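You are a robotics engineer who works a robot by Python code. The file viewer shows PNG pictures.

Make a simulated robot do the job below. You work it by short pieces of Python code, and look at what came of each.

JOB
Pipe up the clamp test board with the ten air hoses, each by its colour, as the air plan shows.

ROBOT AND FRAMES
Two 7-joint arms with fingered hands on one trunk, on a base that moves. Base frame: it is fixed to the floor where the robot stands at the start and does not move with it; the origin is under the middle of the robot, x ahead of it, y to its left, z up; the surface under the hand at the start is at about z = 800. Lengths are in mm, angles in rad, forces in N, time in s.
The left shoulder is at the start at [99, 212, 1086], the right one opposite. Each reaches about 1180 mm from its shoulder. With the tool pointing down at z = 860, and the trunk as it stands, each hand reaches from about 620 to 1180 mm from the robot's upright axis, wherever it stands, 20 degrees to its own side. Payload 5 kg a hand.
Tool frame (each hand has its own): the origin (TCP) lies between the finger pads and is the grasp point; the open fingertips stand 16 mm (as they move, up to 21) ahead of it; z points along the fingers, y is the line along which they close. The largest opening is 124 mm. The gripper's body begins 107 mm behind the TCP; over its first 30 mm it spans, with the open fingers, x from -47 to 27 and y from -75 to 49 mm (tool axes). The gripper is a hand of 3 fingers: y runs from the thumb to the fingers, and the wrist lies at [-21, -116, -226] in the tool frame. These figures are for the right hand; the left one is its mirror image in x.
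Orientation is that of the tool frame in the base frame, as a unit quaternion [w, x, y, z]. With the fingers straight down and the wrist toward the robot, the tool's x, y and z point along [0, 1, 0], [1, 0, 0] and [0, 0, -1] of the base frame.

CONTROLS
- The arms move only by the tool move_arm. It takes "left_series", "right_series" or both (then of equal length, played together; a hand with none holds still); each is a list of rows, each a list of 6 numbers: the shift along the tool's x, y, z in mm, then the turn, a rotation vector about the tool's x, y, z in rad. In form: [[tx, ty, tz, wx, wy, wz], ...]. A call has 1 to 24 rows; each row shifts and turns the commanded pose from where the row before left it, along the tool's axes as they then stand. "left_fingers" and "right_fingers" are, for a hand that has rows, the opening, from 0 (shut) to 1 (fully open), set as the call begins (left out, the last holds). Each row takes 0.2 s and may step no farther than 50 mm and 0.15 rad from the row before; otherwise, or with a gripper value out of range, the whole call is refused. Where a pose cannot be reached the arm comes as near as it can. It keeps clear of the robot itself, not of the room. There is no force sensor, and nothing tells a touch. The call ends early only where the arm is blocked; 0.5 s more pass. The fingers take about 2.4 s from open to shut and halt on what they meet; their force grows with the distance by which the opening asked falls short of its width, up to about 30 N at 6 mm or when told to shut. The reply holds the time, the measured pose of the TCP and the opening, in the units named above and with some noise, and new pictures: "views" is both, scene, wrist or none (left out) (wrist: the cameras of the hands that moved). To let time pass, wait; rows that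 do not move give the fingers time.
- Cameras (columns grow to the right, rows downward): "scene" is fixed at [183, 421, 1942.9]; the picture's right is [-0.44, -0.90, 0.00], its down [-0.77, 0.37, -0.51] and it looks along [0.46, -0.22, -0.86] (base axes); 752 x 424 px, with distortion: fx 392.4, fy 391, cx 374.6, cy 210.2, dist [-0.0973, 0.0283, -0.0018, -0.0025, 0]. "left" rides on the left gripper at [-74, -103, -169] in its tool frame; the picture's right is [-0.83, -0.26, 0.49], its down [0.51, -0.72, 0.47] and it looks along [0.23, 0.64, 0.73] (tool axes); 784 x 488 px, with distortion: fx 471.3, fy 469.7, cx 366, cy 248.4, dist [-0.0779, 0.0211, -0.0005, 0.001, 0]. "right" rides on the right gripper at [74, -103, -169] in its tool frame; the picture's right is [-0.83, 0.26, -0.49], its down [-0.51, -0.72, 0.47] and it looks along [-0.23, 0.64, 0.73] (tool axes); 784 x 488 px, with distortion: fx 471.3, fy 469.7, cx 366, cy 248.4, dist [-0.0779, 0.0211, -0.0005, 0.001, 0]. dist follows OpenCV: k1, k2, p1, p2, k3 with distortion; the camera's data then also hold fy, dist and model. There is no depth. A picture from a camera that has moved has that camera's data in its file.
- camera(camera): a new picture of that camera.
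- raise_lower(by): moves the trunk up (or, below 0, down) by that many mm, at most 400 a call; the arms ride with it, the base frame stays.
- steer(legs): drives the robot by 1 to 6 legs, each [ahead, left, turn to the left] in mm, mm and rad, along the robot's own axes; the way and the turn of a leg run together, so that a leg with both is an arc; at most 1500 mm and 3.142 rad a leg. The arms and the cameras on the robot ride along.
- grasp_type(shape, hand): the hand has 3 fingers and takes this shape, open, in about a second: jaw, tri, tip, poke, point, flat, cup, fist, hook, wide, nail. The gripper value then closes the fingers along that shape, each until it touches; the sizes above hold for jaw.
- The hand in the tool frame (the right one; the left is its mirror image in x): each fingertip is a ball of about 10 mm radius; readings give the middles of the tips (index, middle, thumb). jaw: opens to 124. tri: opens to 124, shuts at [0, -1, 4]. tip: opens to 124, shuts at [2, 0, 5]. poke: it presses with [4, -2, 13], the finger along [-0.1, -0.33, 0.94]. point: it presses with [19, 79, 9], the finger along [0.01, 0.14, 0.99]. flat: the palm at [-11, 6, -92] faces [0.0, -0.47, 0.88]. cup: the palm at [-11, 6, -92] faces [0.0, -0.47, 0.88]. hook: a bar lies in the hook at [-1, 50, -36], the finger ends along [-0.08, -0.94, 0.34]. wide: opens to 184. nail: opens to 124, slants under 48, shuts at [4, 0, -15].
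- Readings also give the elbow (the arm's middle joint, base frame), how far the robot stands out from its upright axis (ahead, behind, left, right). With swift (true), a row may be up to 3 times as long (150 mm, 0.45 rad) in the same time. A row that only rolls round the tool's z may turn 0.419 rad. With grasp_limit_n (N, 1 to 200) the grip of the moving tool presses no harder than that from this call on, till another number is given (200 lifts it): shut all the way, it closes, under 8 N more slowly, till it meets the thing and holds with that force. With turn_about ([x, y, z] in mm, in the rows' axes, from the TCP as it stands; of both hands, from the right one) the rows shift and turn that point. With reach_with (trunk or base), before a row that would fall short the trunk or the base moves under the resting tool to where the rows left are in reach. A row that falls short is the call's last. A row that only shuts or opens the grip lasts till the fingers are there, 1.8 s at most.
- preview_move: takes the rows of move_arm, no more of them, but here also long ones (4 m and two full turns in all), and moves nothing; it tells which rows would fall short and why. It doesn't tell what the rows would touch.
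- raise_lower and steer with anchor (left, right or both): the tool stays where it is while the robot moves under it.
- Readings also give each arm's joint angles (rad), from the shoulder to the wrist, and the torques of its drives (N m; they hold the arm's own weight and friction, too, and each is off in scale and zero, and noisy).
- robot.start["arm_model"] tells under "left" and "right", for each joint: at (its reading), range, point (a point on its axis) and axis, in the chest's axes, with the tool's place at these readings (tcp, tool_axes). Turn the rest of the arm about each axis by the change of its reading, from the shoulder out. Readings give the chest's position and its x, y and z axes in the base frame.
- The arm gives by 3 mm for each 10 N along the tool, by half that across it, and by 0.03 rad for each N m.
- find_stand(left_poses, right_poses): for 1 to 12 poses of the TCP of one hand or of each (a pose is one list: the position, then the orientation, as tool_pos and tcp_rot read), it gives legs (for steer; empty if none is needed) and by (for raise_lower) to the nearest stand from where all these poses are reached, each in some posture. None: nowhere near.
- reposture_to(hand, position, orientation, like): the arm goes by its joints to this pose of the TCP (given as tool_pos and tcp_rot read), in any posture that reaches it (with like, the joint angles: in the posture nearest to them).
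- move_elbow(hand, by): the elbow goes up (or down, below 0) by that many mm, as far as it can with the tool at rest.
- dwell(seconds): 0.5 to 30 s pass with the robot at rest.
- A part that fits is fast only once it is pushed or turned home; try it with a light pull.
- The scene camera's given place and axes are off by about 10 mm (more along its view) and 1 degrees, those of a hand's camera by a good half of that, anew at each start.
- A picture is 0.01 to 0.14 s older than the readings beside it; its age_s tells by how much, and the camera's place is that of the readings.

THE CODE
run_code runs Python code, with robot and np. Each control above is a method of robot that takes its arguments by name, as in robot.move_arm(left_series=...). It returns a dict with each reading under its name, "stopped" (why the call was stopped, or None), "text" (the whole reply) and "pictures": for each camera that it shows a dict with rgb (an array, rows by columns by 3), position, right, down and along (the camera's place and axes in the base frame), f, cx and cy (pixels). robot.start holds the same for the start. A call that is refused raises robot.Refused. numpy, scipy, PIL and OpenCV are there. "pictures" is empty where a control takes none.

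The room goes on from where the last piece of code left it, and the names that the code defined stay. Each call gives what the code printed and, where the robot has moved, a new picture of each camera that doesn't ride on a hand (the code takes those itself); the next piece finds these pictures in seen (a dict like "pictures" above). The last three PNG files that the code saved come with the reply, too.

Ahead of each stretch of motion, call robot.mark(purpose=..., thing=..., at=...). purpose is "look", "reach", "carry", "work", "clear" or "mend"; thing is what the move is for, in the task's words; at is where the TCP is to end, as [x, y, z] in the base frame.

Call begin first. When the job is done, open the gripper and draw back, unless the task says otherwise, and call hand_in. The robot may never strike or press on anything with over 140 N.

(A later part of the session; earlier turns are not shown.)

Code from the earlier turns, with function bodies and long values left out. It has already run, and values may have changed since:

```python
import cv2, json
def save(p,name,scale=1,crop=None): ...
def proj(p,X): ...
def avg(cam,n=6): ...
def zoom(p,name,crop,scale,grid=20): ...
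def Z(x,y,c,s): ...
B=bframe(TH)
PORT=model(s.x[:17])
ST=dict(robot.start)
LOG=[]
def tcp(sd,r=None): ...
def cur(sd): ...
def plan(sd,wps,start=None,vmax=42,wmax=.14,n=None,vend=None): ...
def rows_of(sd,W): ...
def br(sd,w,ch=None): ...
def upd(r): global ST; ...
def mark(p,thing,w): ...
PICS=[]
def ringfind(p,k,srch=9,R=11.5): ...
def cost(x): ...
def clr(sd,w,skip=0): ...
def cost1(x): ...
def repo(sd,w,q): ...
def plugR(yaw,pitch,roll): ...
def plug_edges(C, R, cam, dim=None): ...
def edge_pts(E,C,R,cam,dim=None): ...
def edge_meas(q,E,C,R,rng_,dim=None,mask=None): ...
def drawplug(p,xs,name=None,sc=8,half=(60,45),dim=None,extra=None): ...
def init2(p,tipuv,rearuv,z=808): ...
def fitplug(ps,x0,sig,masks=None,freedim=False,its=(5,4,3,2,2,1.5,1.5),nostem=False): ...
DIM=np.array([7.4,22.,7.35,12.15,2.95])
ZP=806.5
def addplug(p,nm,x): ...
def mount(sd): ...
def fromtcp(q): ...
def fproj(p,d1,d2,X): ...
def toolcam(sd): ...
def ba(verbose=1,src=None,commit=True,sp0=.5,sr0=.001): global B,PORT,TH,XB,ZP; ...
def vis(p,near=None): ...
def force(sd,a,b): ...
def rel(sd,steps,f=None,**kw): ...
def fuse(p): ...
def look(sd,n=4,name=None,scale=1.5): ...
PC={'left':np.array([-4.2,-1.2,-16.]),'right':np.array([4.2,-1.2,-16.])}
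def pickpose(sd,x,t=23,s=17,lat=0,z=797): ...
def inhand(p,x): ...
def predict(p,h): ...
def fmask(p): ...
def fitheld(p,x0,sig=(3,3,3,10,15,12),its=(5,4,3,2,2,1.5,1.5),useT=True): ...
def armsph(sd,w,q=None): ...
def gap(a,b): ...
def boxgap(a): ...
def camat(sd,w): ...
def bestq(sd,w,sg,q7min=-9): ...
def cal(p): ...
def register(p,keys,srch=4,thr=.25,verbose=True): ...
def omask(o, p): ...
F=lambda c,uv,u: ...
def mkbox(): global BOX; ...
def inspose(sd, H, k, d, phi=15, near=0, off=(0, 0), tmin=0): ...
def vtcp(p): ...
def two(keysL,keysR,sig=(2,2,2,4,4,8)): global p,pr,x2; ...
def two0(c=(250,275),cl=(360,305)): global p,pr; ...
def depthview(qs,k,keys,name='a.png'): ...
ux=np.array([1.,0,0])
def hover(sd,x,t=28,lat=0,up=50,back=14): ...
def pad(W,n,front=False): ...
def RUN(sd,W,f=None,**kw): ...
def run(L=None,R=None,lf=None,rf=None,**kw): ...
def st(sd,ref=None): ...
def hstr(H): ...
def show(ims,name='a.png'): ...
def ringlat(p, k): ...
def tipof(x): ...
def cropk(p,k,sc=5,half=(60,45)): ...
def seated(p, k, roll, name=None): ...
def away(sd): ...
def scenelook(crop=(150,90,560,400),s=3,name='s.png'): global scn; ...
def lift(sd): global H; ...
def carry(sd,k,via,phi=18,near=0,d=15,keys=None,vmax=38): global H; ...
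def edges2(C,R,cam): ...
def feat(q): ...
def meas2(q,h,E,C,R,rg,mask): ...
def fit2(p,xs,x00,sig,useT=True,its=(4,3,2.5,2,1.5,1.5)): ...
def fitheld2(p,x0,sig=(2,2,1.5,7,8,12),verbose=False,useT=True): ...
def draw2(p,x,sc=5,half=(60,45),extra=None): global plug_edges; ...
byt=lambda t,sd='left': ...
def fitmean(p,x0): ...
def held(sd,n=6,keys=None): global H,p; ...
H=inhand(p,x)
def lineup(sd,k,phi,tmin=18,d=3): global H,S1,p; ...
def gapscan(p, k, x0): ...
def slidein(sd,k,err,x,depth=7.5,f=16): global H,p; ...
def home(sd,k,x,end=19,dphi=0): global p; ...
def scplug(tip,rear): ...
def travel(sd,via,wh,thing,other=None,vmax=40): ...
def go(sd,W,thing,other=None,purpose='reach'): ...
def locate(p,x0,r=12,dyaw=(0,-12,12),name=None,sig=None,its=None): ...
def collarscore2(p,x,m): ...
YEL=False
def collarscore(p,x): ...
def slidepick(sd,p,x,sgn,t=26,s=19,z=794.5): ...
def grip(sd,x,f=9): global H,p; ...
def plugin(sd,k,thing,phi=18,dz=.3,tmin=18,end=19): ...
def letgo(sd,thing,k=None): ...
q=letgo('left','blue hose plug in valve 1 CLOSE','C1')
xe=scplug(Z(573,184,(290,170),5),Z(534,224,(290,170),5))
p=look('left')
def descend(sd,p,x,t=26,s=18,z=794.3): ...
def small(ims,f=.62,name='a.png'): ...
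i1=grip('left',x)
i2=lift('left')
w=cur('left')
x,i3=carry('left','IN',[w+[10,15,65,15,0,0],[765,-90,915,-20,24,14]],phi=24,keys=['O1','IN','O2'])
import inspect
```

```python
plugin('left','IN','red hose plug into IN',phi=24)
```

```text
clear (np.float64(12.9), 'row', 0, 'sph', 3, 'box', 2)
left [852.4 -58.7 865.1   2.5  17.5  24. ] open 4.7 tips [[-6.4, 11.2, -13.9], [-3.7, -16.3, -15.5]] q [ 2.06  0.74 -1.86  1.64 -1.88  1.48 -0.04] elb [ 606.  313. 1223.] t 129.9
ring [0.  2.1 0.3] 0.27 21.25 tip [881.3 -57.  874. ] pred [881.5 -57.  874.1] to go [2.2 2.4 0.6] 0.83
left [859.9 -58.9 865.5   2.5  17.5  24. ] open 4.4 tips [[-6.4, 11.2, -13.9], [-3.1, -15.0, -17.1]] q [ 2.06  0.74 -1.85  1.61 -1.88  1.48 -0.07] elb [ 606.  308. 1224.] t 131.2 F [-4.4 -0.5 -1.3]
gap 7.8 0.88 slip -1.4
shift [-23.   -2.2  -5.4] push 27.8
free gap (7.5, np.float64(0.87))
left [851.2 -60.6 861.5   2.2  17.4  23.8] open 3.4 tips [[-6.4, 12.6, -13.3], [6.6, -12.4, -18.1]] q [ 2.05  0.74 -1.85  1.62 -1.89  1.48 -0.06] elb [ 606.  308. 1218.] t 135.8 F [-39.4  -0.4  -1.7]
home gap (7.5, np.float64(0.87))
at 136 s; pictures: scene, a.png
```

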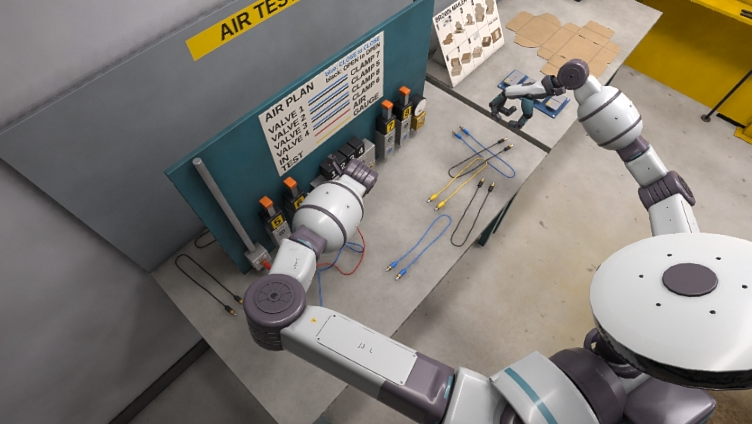

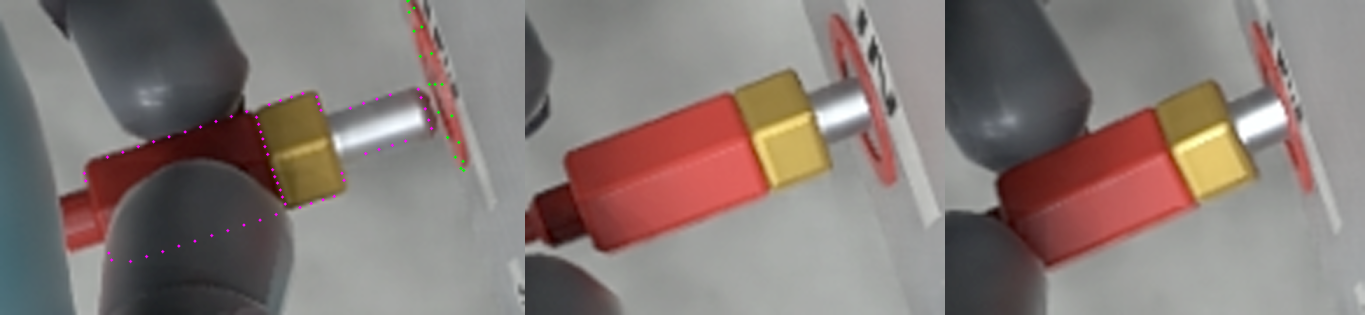

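```python
q=look('left',8,'a.png',1.6)
x0=np.r_[(B.T@PORT['IN'])[0]-7.5,(B.T@PORT['IN'])[1:],0,0,0]
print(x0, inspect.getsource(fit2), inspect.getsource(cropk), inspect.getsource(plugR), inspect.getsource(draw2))
for pic in PICS[-3:]:
    register(pic,['C1','C2','C3','O1','O2','O3','C4'],4,.25)
    x,ql=fitplug([pic],x0,[3,3,3,8,8,30],masks=[fmask(pic)],its=(5,4,3,2,1.5,1.5));print(x.round(1),ql,tipof(x).round(1))
```

```text
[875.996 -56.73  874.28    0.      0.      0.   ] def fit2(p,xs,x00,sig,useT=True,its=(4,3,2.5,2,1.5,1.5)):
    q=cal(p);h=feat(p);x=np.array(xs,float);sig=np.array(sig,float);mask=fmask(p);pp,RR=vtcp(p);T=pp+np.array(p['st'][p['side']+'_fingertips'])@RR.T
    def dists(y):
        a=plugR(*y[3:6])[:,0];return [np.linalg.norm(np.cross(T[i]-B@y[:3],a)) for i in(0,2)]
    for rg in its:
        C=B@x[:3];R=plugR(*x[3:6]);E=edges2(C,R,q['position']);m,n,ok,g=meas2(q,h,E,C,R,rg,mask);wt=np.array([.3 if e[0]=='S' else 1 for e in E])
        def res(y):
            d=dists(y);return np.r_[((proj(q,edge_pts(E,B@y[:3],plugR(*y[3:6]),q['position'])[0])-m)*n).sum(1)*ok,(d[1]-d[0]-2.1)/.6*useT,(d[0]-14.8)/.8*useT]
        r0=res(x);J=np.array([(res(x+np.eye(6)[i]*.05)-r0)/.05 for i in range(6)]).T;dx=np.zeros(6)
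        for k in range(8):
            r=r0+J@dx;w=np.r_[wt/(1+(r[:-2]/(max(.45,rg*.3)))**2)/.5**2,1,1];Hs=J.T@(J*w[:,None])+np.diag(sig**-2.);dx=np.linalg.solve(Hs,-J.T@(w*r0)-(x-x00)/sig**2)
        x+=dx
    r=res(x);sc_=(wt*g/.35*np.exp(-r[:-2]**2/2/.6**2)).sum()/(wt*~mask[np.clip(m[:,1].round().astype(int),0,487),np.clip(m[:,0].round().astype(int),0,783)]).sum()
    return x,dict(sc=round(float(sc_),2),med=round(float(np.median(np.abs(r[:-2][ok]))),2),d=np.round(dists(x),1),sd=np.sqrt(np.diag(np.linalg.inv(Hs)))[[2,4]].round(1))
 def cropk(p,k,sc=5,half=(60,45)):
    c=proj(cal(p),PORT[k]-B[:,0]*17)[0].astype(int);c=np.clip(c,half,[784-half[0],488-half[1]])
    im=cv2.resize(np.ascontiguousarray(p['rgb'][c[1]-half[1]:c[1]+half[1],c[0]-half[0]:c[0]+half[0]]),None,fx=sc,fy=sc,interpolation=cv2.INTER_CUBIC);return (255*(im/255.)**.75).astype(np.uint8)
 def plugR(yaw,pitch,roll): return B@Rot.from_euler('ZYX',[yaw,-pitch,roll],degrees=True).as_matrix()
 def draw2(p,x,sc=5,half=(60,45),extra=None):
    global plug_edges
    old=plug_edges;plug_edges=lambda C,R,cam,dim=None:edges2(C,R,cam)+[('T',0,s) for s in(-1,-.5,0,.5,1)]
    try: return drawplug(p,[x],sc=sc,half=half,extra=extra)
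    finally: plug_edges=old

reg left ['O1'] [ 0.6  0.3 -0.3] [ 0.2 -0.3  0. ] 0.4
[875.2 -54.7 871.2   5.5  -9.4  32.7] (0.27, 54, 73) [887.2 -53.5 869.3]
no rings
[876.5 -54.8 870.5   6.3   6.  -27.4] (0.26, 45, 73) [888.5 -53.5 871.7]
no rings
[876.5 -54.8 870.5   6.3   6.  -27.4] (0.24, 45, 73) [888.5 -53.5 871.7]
at 136 s; pictures: a.png
```

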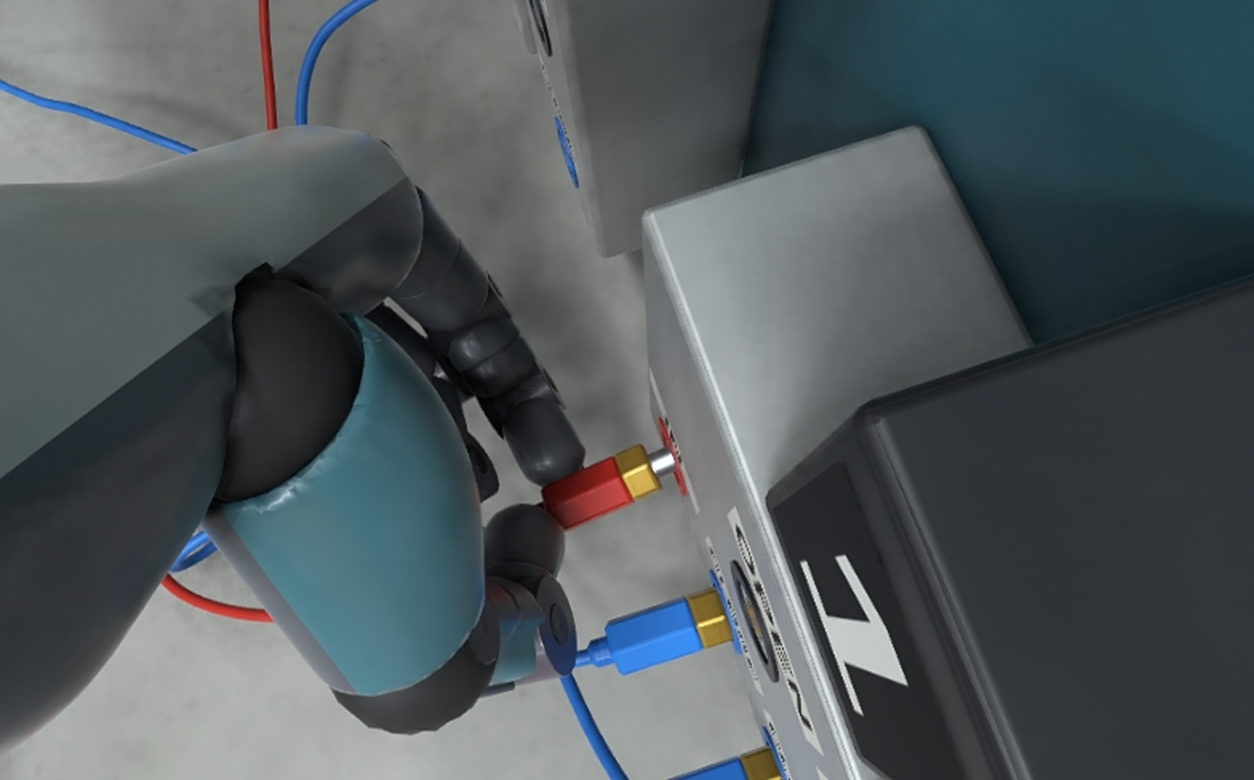

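```python
for pic in PICS[-5:]:
    pic.pop('e',None)
    pp,RR=vtcp(pic);T=B.T@(pp[:,None]+RR@np.array(pic['st']['left_fingertips']).T)
    print('ring',(B.T@ringlat(pic,'IN')[0]).round(1),ringlat(pic,'IN')[1:],'C1',(B.T@ringlat(pic,'C1')[0]).round(1),'pc',(B.T@(pp+RR@PC['left'])).round(1),'tips',T.T[[0,2]].round(1).tolist(), vis(pic,0).round(1))
print({k:(B.T@v).round(1) for k,v in PORT.items()})
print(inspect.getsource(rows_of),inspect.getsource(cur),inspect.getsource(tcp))
```

```text
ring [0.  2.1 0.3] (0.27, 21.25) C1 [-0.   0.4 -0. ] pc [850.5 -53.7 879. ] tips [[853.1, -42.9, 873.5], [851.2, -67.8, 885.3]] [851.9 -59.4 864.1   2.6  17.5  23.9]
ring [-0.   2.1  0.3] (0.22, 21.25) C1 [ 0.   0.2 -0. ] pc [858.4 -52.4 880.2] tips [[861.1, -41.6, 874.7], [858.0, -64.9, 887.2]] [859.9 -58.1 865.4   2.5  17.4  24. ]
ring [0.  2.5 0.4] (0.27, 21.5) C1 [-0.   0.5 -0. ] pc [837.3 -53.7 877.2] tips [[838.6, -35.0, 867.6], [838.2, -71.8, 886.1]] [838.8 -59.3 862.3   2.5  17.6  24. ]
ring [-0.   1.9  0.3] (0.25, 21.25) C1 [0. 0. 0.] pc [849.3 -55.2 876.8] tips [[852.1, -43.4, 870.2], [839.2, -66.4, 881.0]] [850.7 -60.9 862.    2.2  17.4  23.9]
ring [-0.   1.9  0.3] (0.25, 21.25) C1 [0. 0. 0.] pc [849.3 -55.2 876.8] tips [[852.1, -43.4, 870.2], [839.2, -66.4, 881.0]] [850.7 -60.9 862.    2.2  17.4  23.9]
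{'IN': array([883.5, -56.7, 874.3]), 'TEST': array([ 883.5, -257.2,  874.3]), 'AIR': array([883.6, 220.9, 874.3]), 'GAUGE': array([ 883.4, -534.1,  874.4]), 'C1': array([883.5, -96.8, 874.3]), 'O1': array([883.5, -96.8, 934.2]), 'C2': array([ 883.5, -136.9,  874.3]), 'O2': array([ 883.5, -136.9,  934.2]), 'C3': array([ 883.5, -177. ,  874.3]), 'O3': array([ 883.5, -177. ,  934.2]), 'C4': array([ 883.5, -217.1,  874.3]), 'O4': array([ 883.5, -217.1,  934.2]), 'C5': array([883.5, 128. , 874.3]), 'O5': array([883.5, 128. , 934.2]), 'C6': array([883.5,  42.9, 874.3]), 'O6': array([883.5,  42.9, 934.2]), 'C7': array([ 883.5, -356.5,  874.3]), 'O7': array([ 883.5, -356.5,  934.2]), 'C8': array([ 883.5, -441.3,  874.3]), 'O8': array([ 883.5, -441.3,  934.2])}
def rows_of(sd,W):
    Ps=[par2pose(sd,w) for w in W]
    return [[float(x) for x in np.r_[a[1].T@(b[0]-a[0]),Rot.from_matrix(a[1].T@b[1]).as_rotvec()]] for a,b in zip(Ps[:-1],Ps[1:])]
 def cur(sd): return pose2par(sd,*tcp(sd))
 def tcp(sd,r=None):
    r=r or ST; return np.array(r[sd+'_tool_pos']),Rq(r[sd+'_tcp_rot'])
at 136 s; pictures: none, as the robot has not moved
```

```python
PORT['IN']=PORT['IN']+B@[0,2.1,0]
mark('mend','red hose plug into IN',cur('left')+[-12,0,0,0,0,0])
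rel('left',[[-4,0,0],[-5,-.5,-.5],[-4,-.5,-.5]],.10);st('left')
rel('left',[[0,0,0]]*2,.025);S2=dict(ST);st('left')
q=look('left',6);x,ql=fitplug([q],np.r_[876,-54.7,874.3,4,0,0],[3,2,.5,8,2,30],masks=[fmask(q)],its=(5,4,3,2,1.5,1.5));print(x.round(1),ql,tipof(x).round(1),ringlat(q,'IN'))
pp,RR=vtcp(q);print((B.T@(pp+RR@PC['left'])).round(1))
show([cropk(q,'IN',6,(80,50))])
```

```text
left [840.1 -62.1 857.8   2.2  17.6  24. ] open 14.2 tips [[-4.1, 17.0, -14.8], [-3.6, -15.8, -18.6]] q [ 2.05  0.74 -1.85  1.66 -1.9   1.48 -0.03] elb [ 603.  311. 1218.] t 136.9
left [852.7 -61.2 860.1   2.6  17.5  23.9] open 9.3 tips [[-6.8, 13.6, -15.4], [-2.7, -14.9, -17.0]] q [ 2.05  0.74 -1.84  1.63 -1.89  1.48 -0.04] elb [ 604.  311. 1219.] t 138.2
[876.2 -54.4 874.    2.    2.4 -26.1] (0.77, 25, 73) [888.4 -54.  874.5] (array([ 0.09 , -0.229, -0.041]), 0.24, 21.5)
[850.8 -56.  874.5]
at 138 s; pictures: scene, a.png
```

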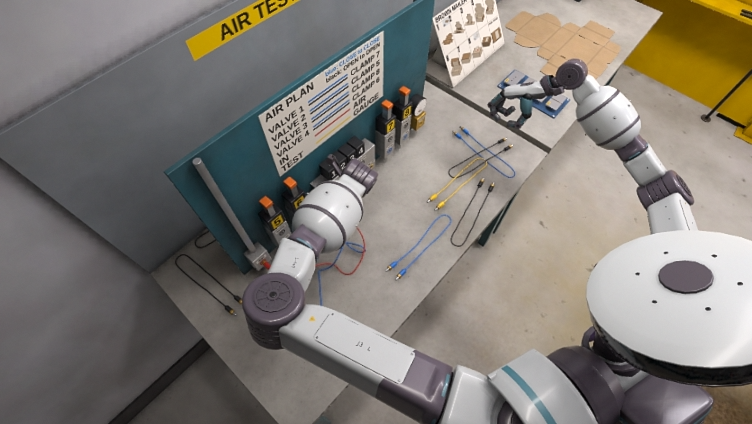

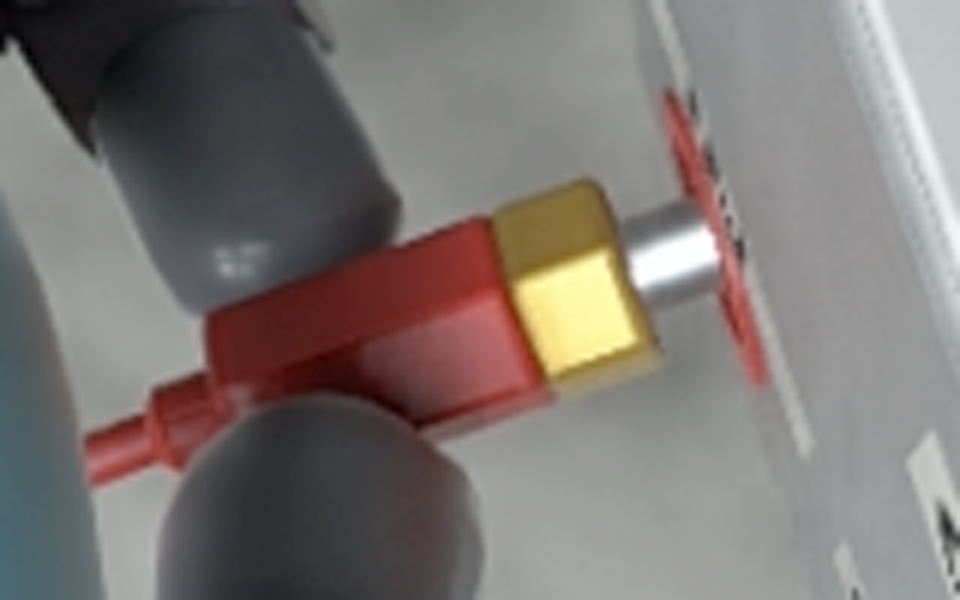

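```python
mark('work','red hose plug into IN',cur('left')+[8,0,0,0,0,0])
rel('left',[[1,1,.5],[3,.4,0],[4,0,0],[3,0,0],[2,0,0]]);st('left',S2)
q=look('left',6);print(gapscan(q,'IN',B.T@PORT['IN']));show([cropk(q,'IN',6,(80,50))])
```

```text
left [859.3 -59.1 860.4   2.8  17.5  23.8] open 7.2 tips [[-5.5, 13.1, -14.8], [0.5, -14.4, -16.9]] q [ 2.04  0.73 -1.85  1.6  -1.89  1.47 -0.06] elb [ 605.  306. 1222.] t 139.7 F [-18.1   0.   -1.6]
(4.75, np.float64(0.88))
at 140 s; pictures: scene, a.png
```

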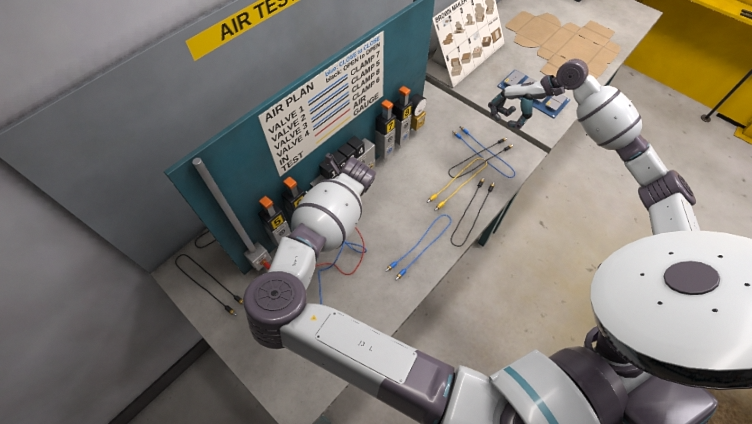

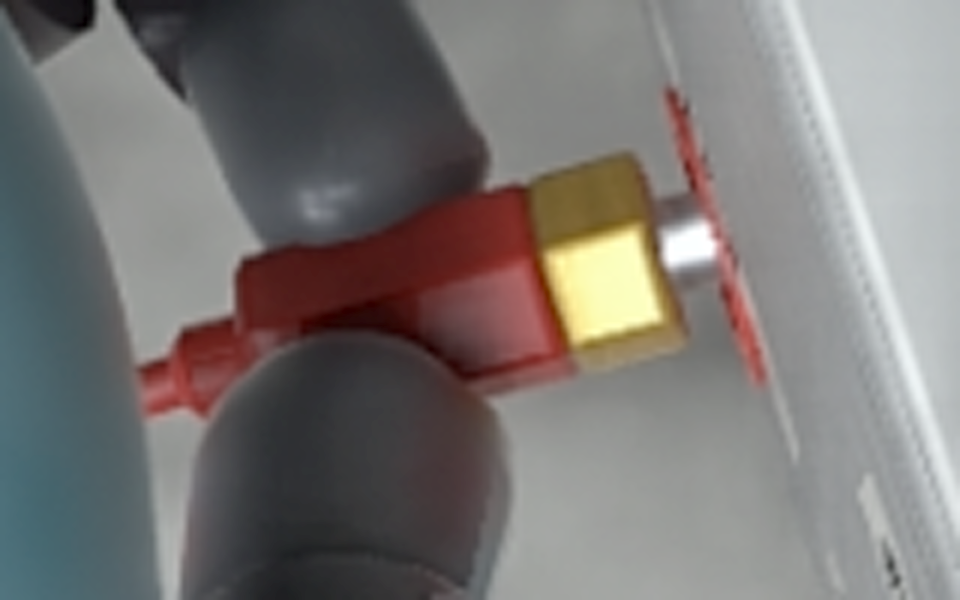

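```python
rel('left',[[1,-.8,0],[2.5,-.3,0],[2.5,0,0]]);st('left',S2)
q=look('left',6);print(gapscan(q,'IN',B.T@PORT['IN']));show([cropk(q,'IN',6,(80,50))])
```

```text
left [865.1 -60.3 861.5   2.9  17.6  23.9] open 7.2 tips [[-5.5, 13.1, -14.8], [1.1, -12.8, -18.1]] q [ 2.04  0.73 -1.84  1.58 -1.89  1.47 -0.07] elb [ 605.  301. 1222.] t 140.7 F [-19.8   0.8  -2.1]
(0.75, np.float64(0.91))
at 141 s; pictures: scene, a.png
```

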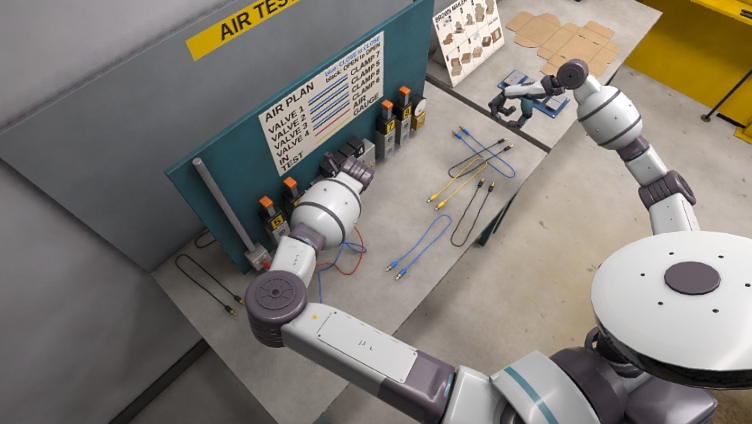

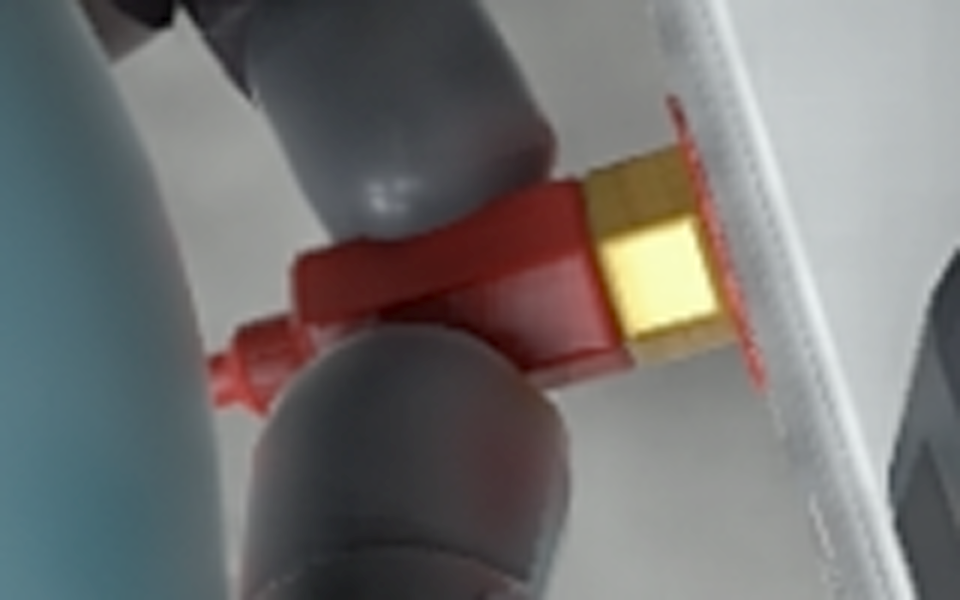

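```python
q=letgo('left','red hose plug in IN','IN');st('left')
show([cropk(q,'IN',5,(80,50))])
old=[P_ for P_ in PICS if P_['side']=='scene'][-2]
xb=init2(old,(315.5,362),(317,346),ZP);print(xb)
wh=hover('left',np.r_[xb[:3],xb[3]%360,0,0],26);print(wh,br('left',wh))
```

```text
released gap (1.0, np.float64(0.92))
left [861.  -61.1 860.9   2.8  17.3  23.8] open 11.1 tips [[-5.8, 14.3, -13.4], [0.9, -15.1, -18.5]] q [ 2.04  0.73 -1.84  1.6  -1.89  1.47 -0.06] elb [ 604.  304. 1222.] t 141.5
[580.224 301.378 805.414 130.636   0.      0.   ]
[597.488 280.033 844.5   130.636  26.      0.   ]  | 0.40 [ 2.1  1.3 -2.1  1.7  2.1 -1.6 -1.6] ez 1069..1278 | 0.40 [ 2.1  1.3 -2.1  1.7 -1.   1.6  1.5] ez 1069..1278
at 142 s; pictures: scene, a.png
```

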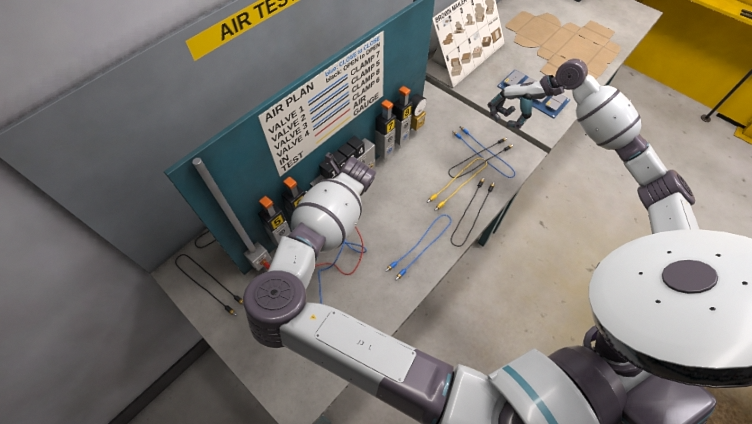

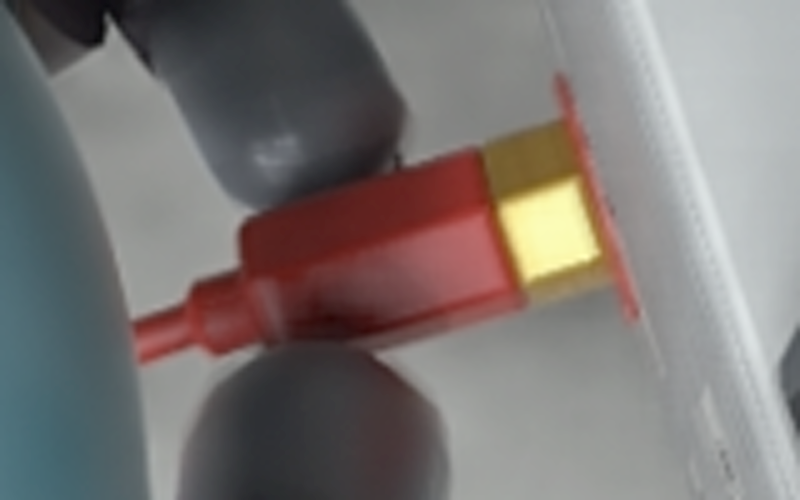

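```python
q=look('left',2);st('left')
assert ST['left_opening']>18
travel('left',[[740,40,950,40,22,10],[640,230,930,105,26,0]],wh,'loose plug of the blue hose from valve 1')
p=look('left',6,'a.png',1.5)
```

```text
left [861.  -61.1 860.9   2.8  17.3  23.8] open 11.1 tips [[-5.8, 14.3, -13.4], [0.9, -15.1, -18.5]] q [ 2.04  0.73 -1.84  1.6  -1.89  1.47 -0.06] elb [ 604.  304. 1222.] t 141.5
Traceback (most recent call last):
  File "code94", line 2, in <module>
    assert ST['left_opening']>18
           ^^^^^^^^^^^^^^^^^^^^^
AssertionError
at 142 s; pictures: none, as the robot has not moved
```

```python
r=robot.camera(camera='left');print(r['text'][:900]);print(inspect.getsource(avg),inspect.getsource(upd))
show([cropk(q,'IN',5,(80,50))])
```

```text
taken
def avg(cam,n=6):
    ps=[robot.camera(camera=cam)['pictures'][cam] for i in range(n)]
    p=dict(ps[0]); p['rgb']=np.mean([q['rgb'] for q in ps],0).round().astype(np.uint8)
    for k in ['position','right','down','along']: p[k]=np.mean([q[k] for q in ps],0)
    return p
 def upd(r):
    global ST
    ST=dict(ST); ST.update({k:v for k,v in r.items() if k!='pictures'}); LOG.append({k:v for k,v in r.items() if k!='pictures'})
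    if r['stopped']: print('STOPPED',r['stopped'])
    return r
at 142 s; pictures: a.png
```

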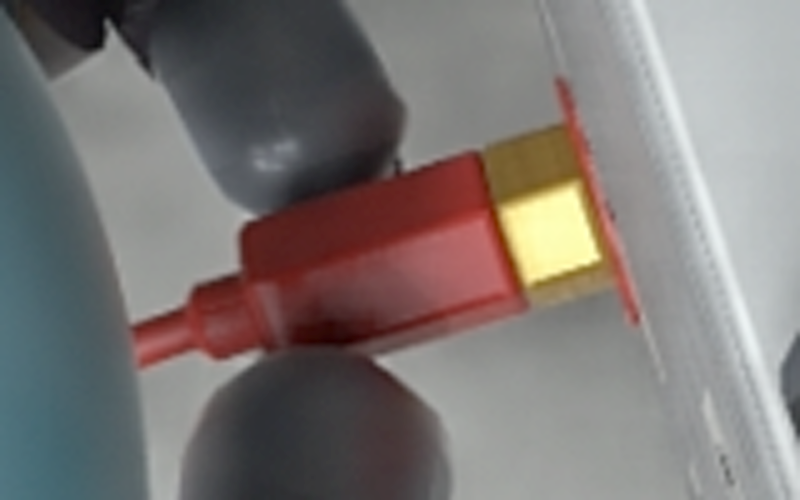

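```python
rel('left',[[0,0,0]],.2);st('left');print(LOG[-2]['text'])
```

```text
left [860.4 -61.2 859.9   2.7  17.4  23.8] open 25.9 tips [[-5.4, 22.7, -13.7], [-2.4, -24.0, -15.3]] q [ 2.04  0.73 -1.84  1.6  -1.89  1.47 -0.06] elb [ 604.  304. 1222.] t 142.3
time: 141.5
left_tool_pos: [823.4, 258.9, 860.9]
left_tcp_rot: [0.187, -0.234, 0.939, -0.168]
left_opening: 11.1
left_shape: nail
left_fingertips: [[-5.8, 14.3, -13.4], [13.1, -2.0, -71.2], [0.9, -15.1, -18.5]]
left_joint angles: [2.035, 0.731, -1.843, 1.599, -1.89, 1.471, -0.061]
left_joint torques: [48.95, -0.15, 13.26, -0.08, -0.44, 0.01, 0.11]
left_elbow: [450.4, 503.9, 1221.8]
right_tool_pos: [788.8, -334.0, 1011.0]
right_tcp_rot: [-0.182, 0.515, 0.83, 0.114]
right_opening: 24.4
right_shape: nail
right_fingertips: [[5.0, 21.5, -15.6], [-12.6, -3.2, -57.0], [3.1, -23.4, -16.3]]
right_joint angles: [1.335, 0.901, -0.522, 1.513, 1.553, -1.344, 0.014]
right_joint torques: [38.41, 21.97, 16.68, 6.39, 1.44, 1.8, 0.16]
right_elbow: [329.2, -577.6, 1056.1]
left joints allow a turn about the tool's z of: [1.396, -6.109]
trunk travel left (down, up): [-428.0, 135.0]
robot x, y, heading: [1.8, 2.6, -0.001]
stands out: [866.0, 260.0, 596.0, 666.0]
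chest position: [55.6, 0.1, 1246.3]
chest axes: [[0.8878, 0.0, -0.4602], [0.0001, 1.0, 0.0001], [0.4602, -0.0001, 0.8878]]
at 142 s; pictures: scene
```

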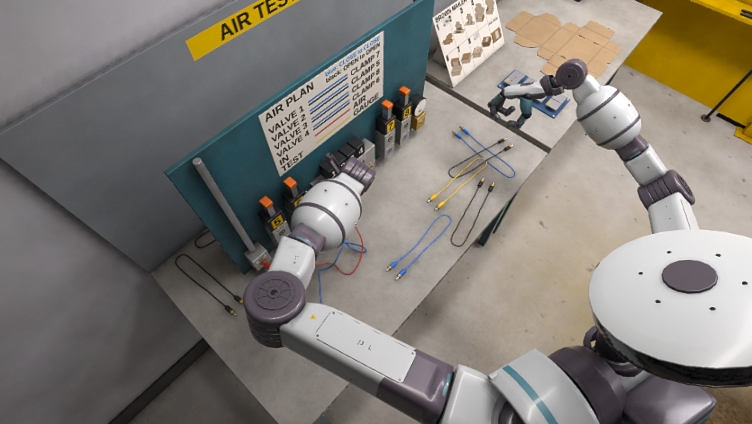

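```python
travel('left',[[740,40,950,40,22,10],[640,230,930,105,26,0]],wh,'loose plug of the blue hose from valve 1')
p=look('left',6,'a.png',1.5)
```

```text
20 (np.float64(21.4), 'row', 0, 'sph', 3, 'box', 2) 461 every row is in reach
left [ 596.9  280.6  843.6 -229.5   25.9   -0.1] open 25.6 tips [[-5.4, 22.7, -13.7], [-2.4, -24.0, -15.3]] q [ 2.17  1.29 -2.13  1.73 -0.99  1.6   1.54] elb [ 460.  529. 1226.] t 146.6
at 147 s; pictures: scene, a.png
```

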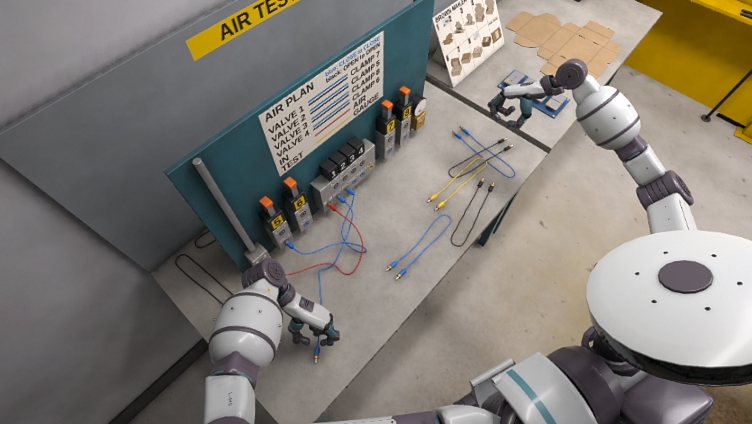

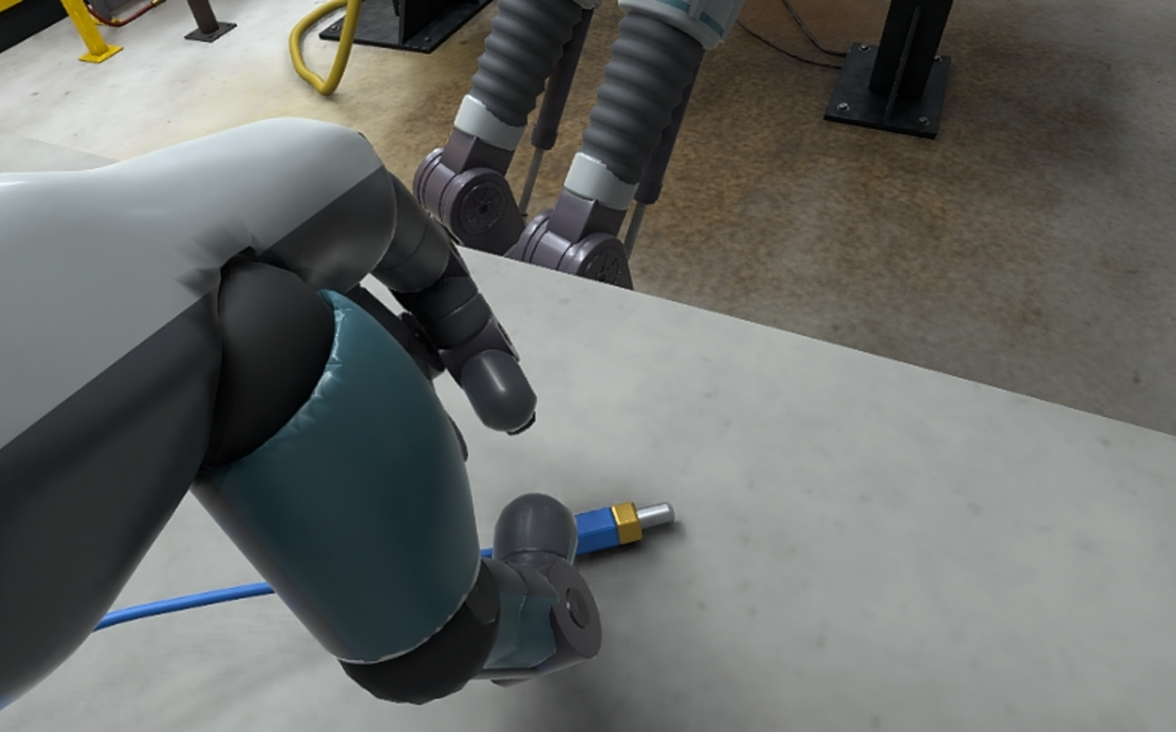

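```python
x=locate(p,np.r_[xb[:3],130.6,0,0],14)
scenelook((250,160,400,330),6,'s.png');show([drawplug(p,[x],sc=5,half=(70,45))])
```

```text
plug [576.7 305.7 805.4 127.3   0.   -0.4] (0.26, 51, 73) collar 0.95
at 147 s; pictures: s.png, a.png
```

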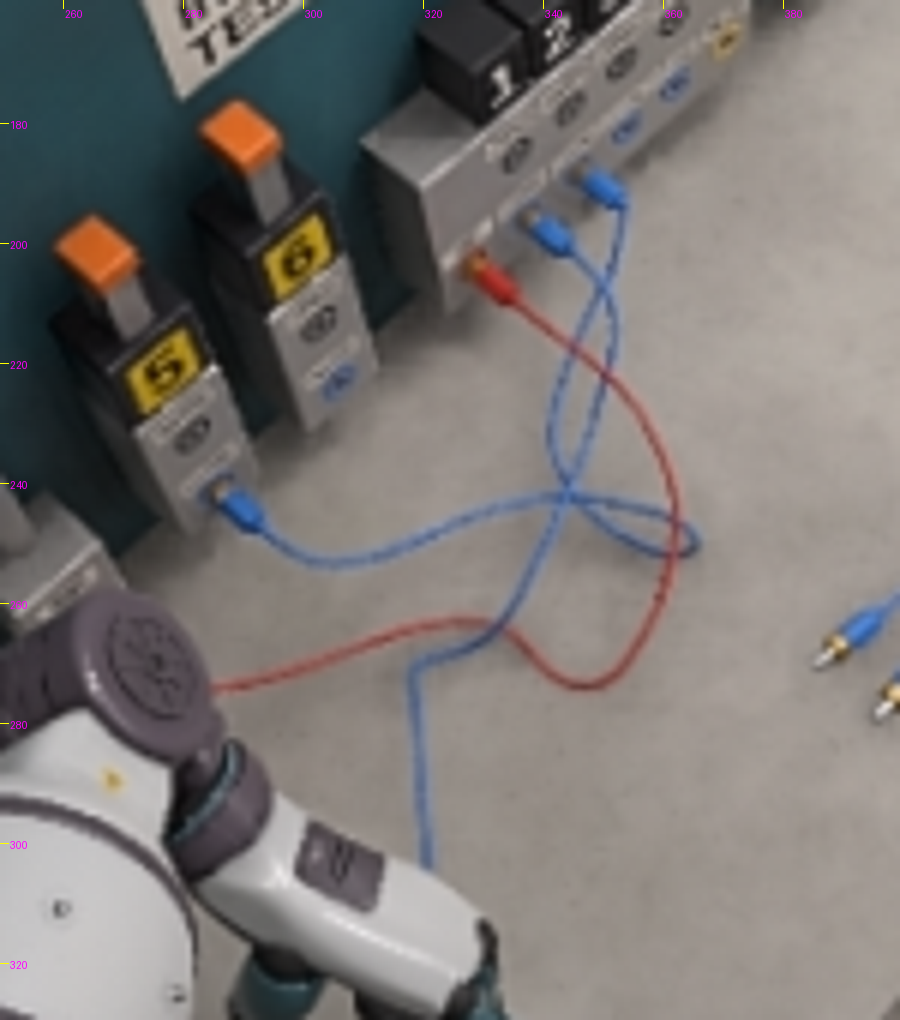

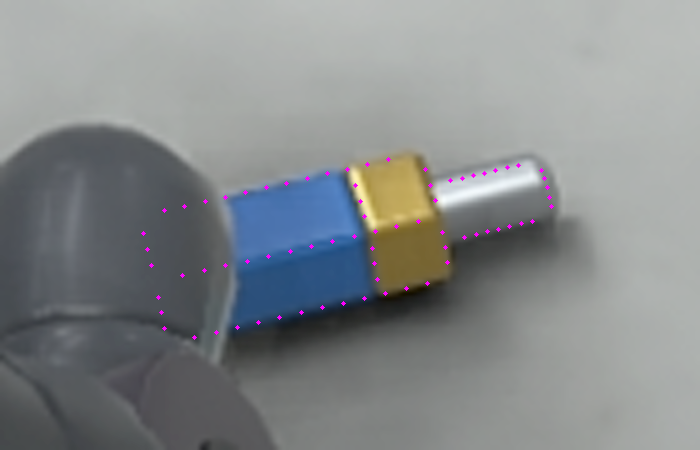

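```python
mark('reach','loose plug of the blue hose from valve 1',pickpose('left',x,26,s=18,z=794.3))
descend('left',p,x);i1=grip('left',x)
mark('carry','blue hose from valve 1 to CLOSE of clamp 7',inspose('left',H,'C7',15,20,tmin=18))
i2=lift('left');show([i1,i2])
```

```text
left [ 584.6  293.5  795.5 -232.4   25.6   -0. ] open 26.0 tips [[-5.4, 22.7, -13.7], [-3.7, -24.2, -16.1]] q [ 2.08  1.28 -2.14  1.72 -1.04  1.55  1.46] elb [ 466.  525. 1218.] t 147.9 F [ 2.2 -0.2  3.6]
left [ 584.2  294.8  795.1 -232.3   25.7    0. ] open 7.8 tips [[-5.9, 10.7, -14.9], [-2.6, -18.3, -16.9]] q [ 2.08  1.28 -2.14  1.72 -1.04  1.55  1.46] elb [ 468.  528. 1217.] t 149.6
gripped [578.4 306.5 805.6 124.7  -0.8  -1.8] (0.3, 45, 73) H [-16.5  -3.4  -3.8] t 26.4 yaw -2.9
left [ 582.7  294.3  820.3 -232.4   25.8   -0.1] open 5.6 tips [[-5.6, 11.0, -14.9], [-2.9, -17.0, -16.3]] q [ 2.13  1.3  -2.14  1.74 -1.03  1.58  1.48] elb [ 459.  532. 1227.] t 150.7
held [577.9 307.9 830.  121.    5.5  -3.6] z/pitch 830.1/6.6, 829.9/4.4 sc 0.80 d [15.2 17.1] H [-16.8  -3.8  -2.7] t 20.1 yaw -6.5
at 151 s; pictures: scene, a.png
```

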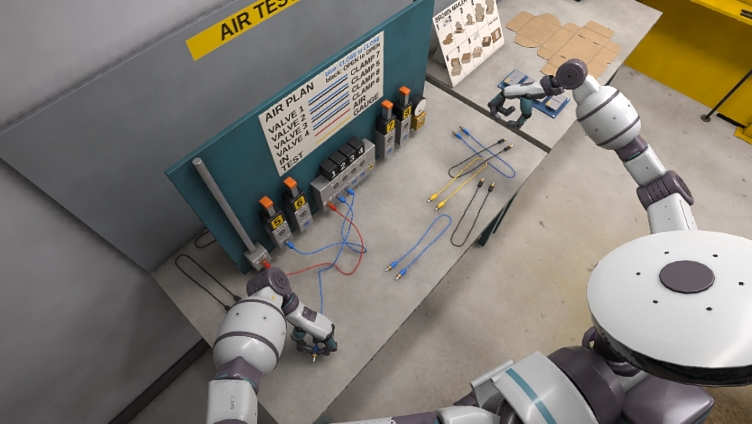

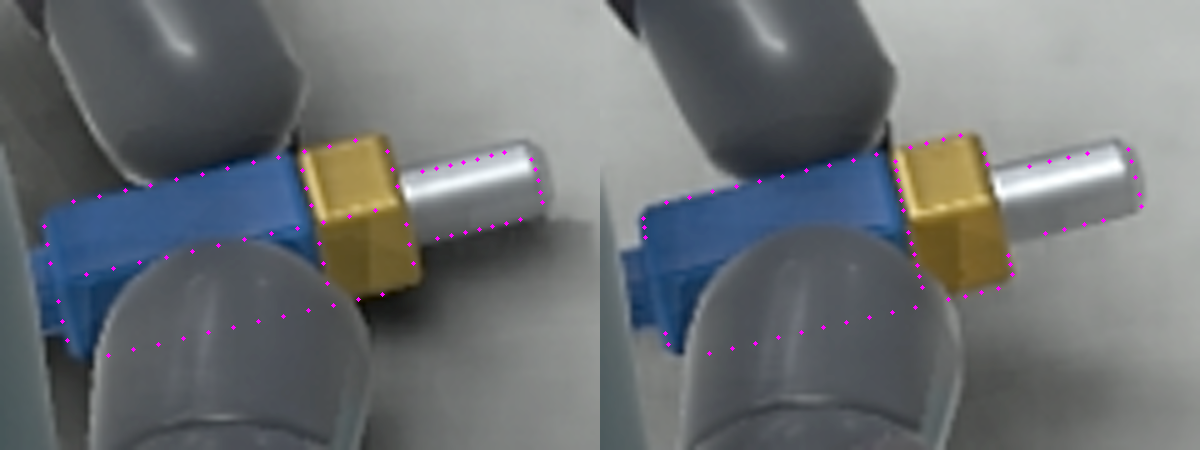

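```python
x,im=carry('left','C7',[[610,250,900,115,24,0],[680,20,960,65,22,8],[735,-270,930,15,20,16]],phi=20,near=0,keys=['C7','O7','C8','O8'])
save(p,'b.png',1.4);show([im])
```

```text
24 (np.float64(20.5), 'row', 21, 'sph', 13, 'box', 16) 141 every row is in reach
left [ 838.8 -358.   862.1    6.7   17.7   19.2] open 3.3 tips [[-5.9, 9.8, -13.4], [-2.7, -15.8, -17.2]] q [ 2.06  0.04 -1.96  0.94 -1.64  1.54 -0.01] elb [ 585.  -22. 1220.] t 155.8
no rings
held [ 854.8 -356.3  870.7    7.6    2.8  -29.5] z/pitch 870.9/4.6, 870.5/1.1 sc 0.79 d [14.2 16.5] H [-17.6  -2.6  -3.4] t 14.7 yaw 0.0
tip [ 866.9 -354.7  871.3] port [ 883.5 -356.5  874.3]
at 156 s; pictures: scene, b.png, a.png
```

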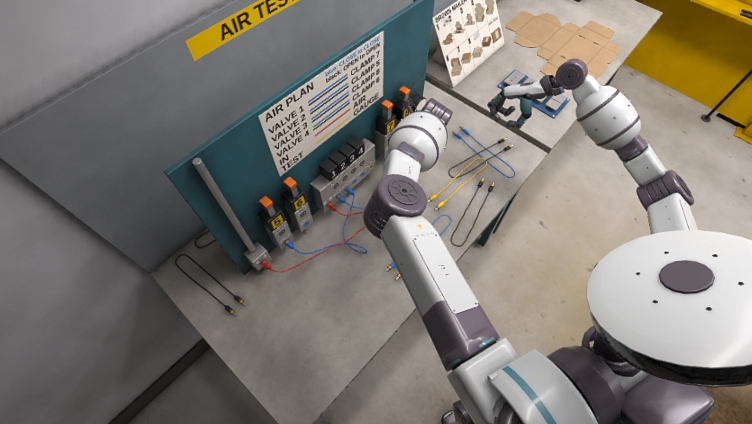

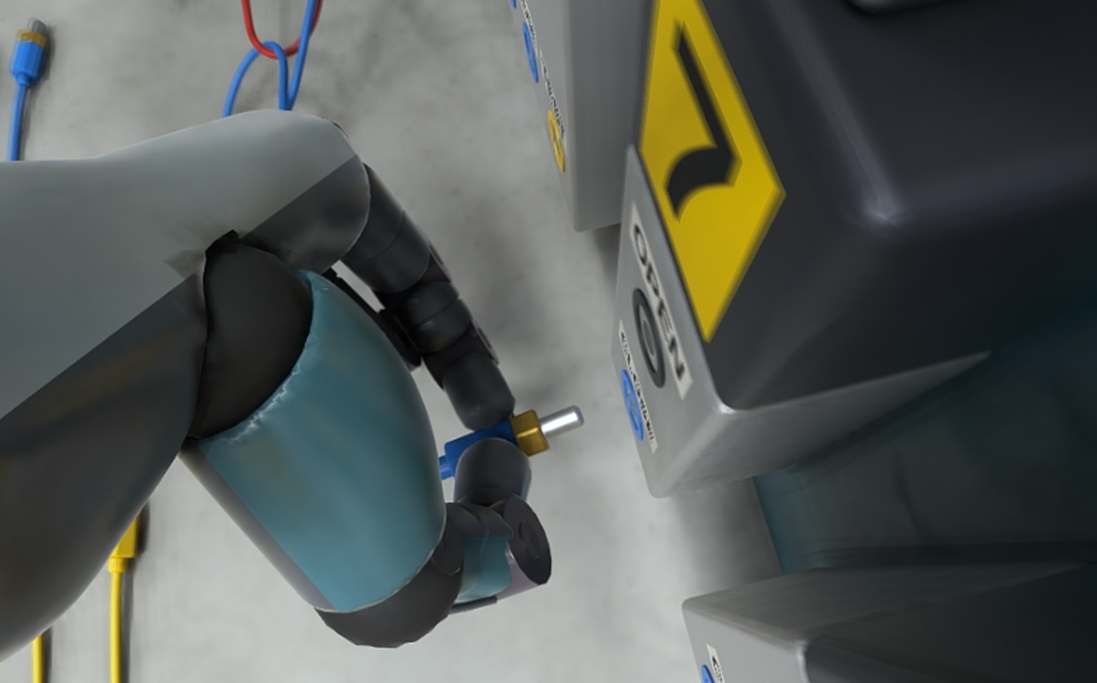

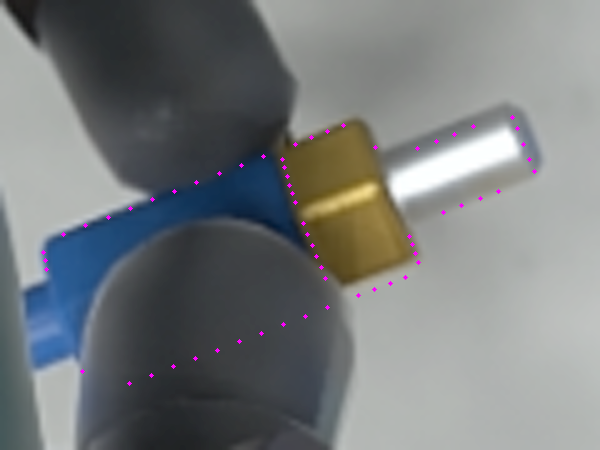

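```python
for k in ['C7','O7','C4','TEST','C8']:
    print(k,proj(cal(p),PORT[k]).round(1),ringfind(p,k,8), (B.T@ringlat(p,k)[0]).round(1),ringlat(p,k)[1:])
def ringim(p,keys,sc=6,half=(35,45)):
    ims=[];q=cal(p);a=np.radians(np.arange(0,360,15))
    for k in keys:
        c=proj(q,PORT[k])[0].astype(int);c=np.clip(c,half,[784-half[0],488-half[1]])
        im=cv2.resize(np.ascontiguousarray(p['rgb'][c[1]-half[1]:c[1]+half[1],c[0]-half[0]:c[0]+half[0]]),None,fx=sc,fy=sc,interpolation=cv2.INTER_CUBIC);im=(255*(im/255.)**.75).astype(np.uint8)
        for u in proj(q,np.vstack([PORT[k]+11*(np.outer(np.cos(a),B[:,1])+np.outer(np.sin(a),B[:,2])),PORT[k]])):
            cv2.circle(im,tuple(int(round(t)) for t in (u-c+half+.5)*sc-.5),1,(0,255,0),-1)
        ims.append(im)
    return ims
show(ringim(p,['C7','O7','TEST']))
```

```text
C7 [[452.4 290.5]] None [-0.   0.7  0.2] (0.28, 21.5)
O7 [[463.8 243.3]] (array([462.9  , 240.928]), np.float64(0.2055777907371521), array([-0.915,  0.361])) [0.  0.7 0.2] (0.26, 22.0)
C4 [[380.4  40.1]] None [-0.   1.2  1.1] (0.2, 21.25)
TEST [[398.1 100.5]] None [0. 0. 0.] (0.14, 21.5)
C8 [[512.1 506.7]] None [ 0.   0.7 -0.2] (0.15, 20.5)
at 156 s; pictures: a.png
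```

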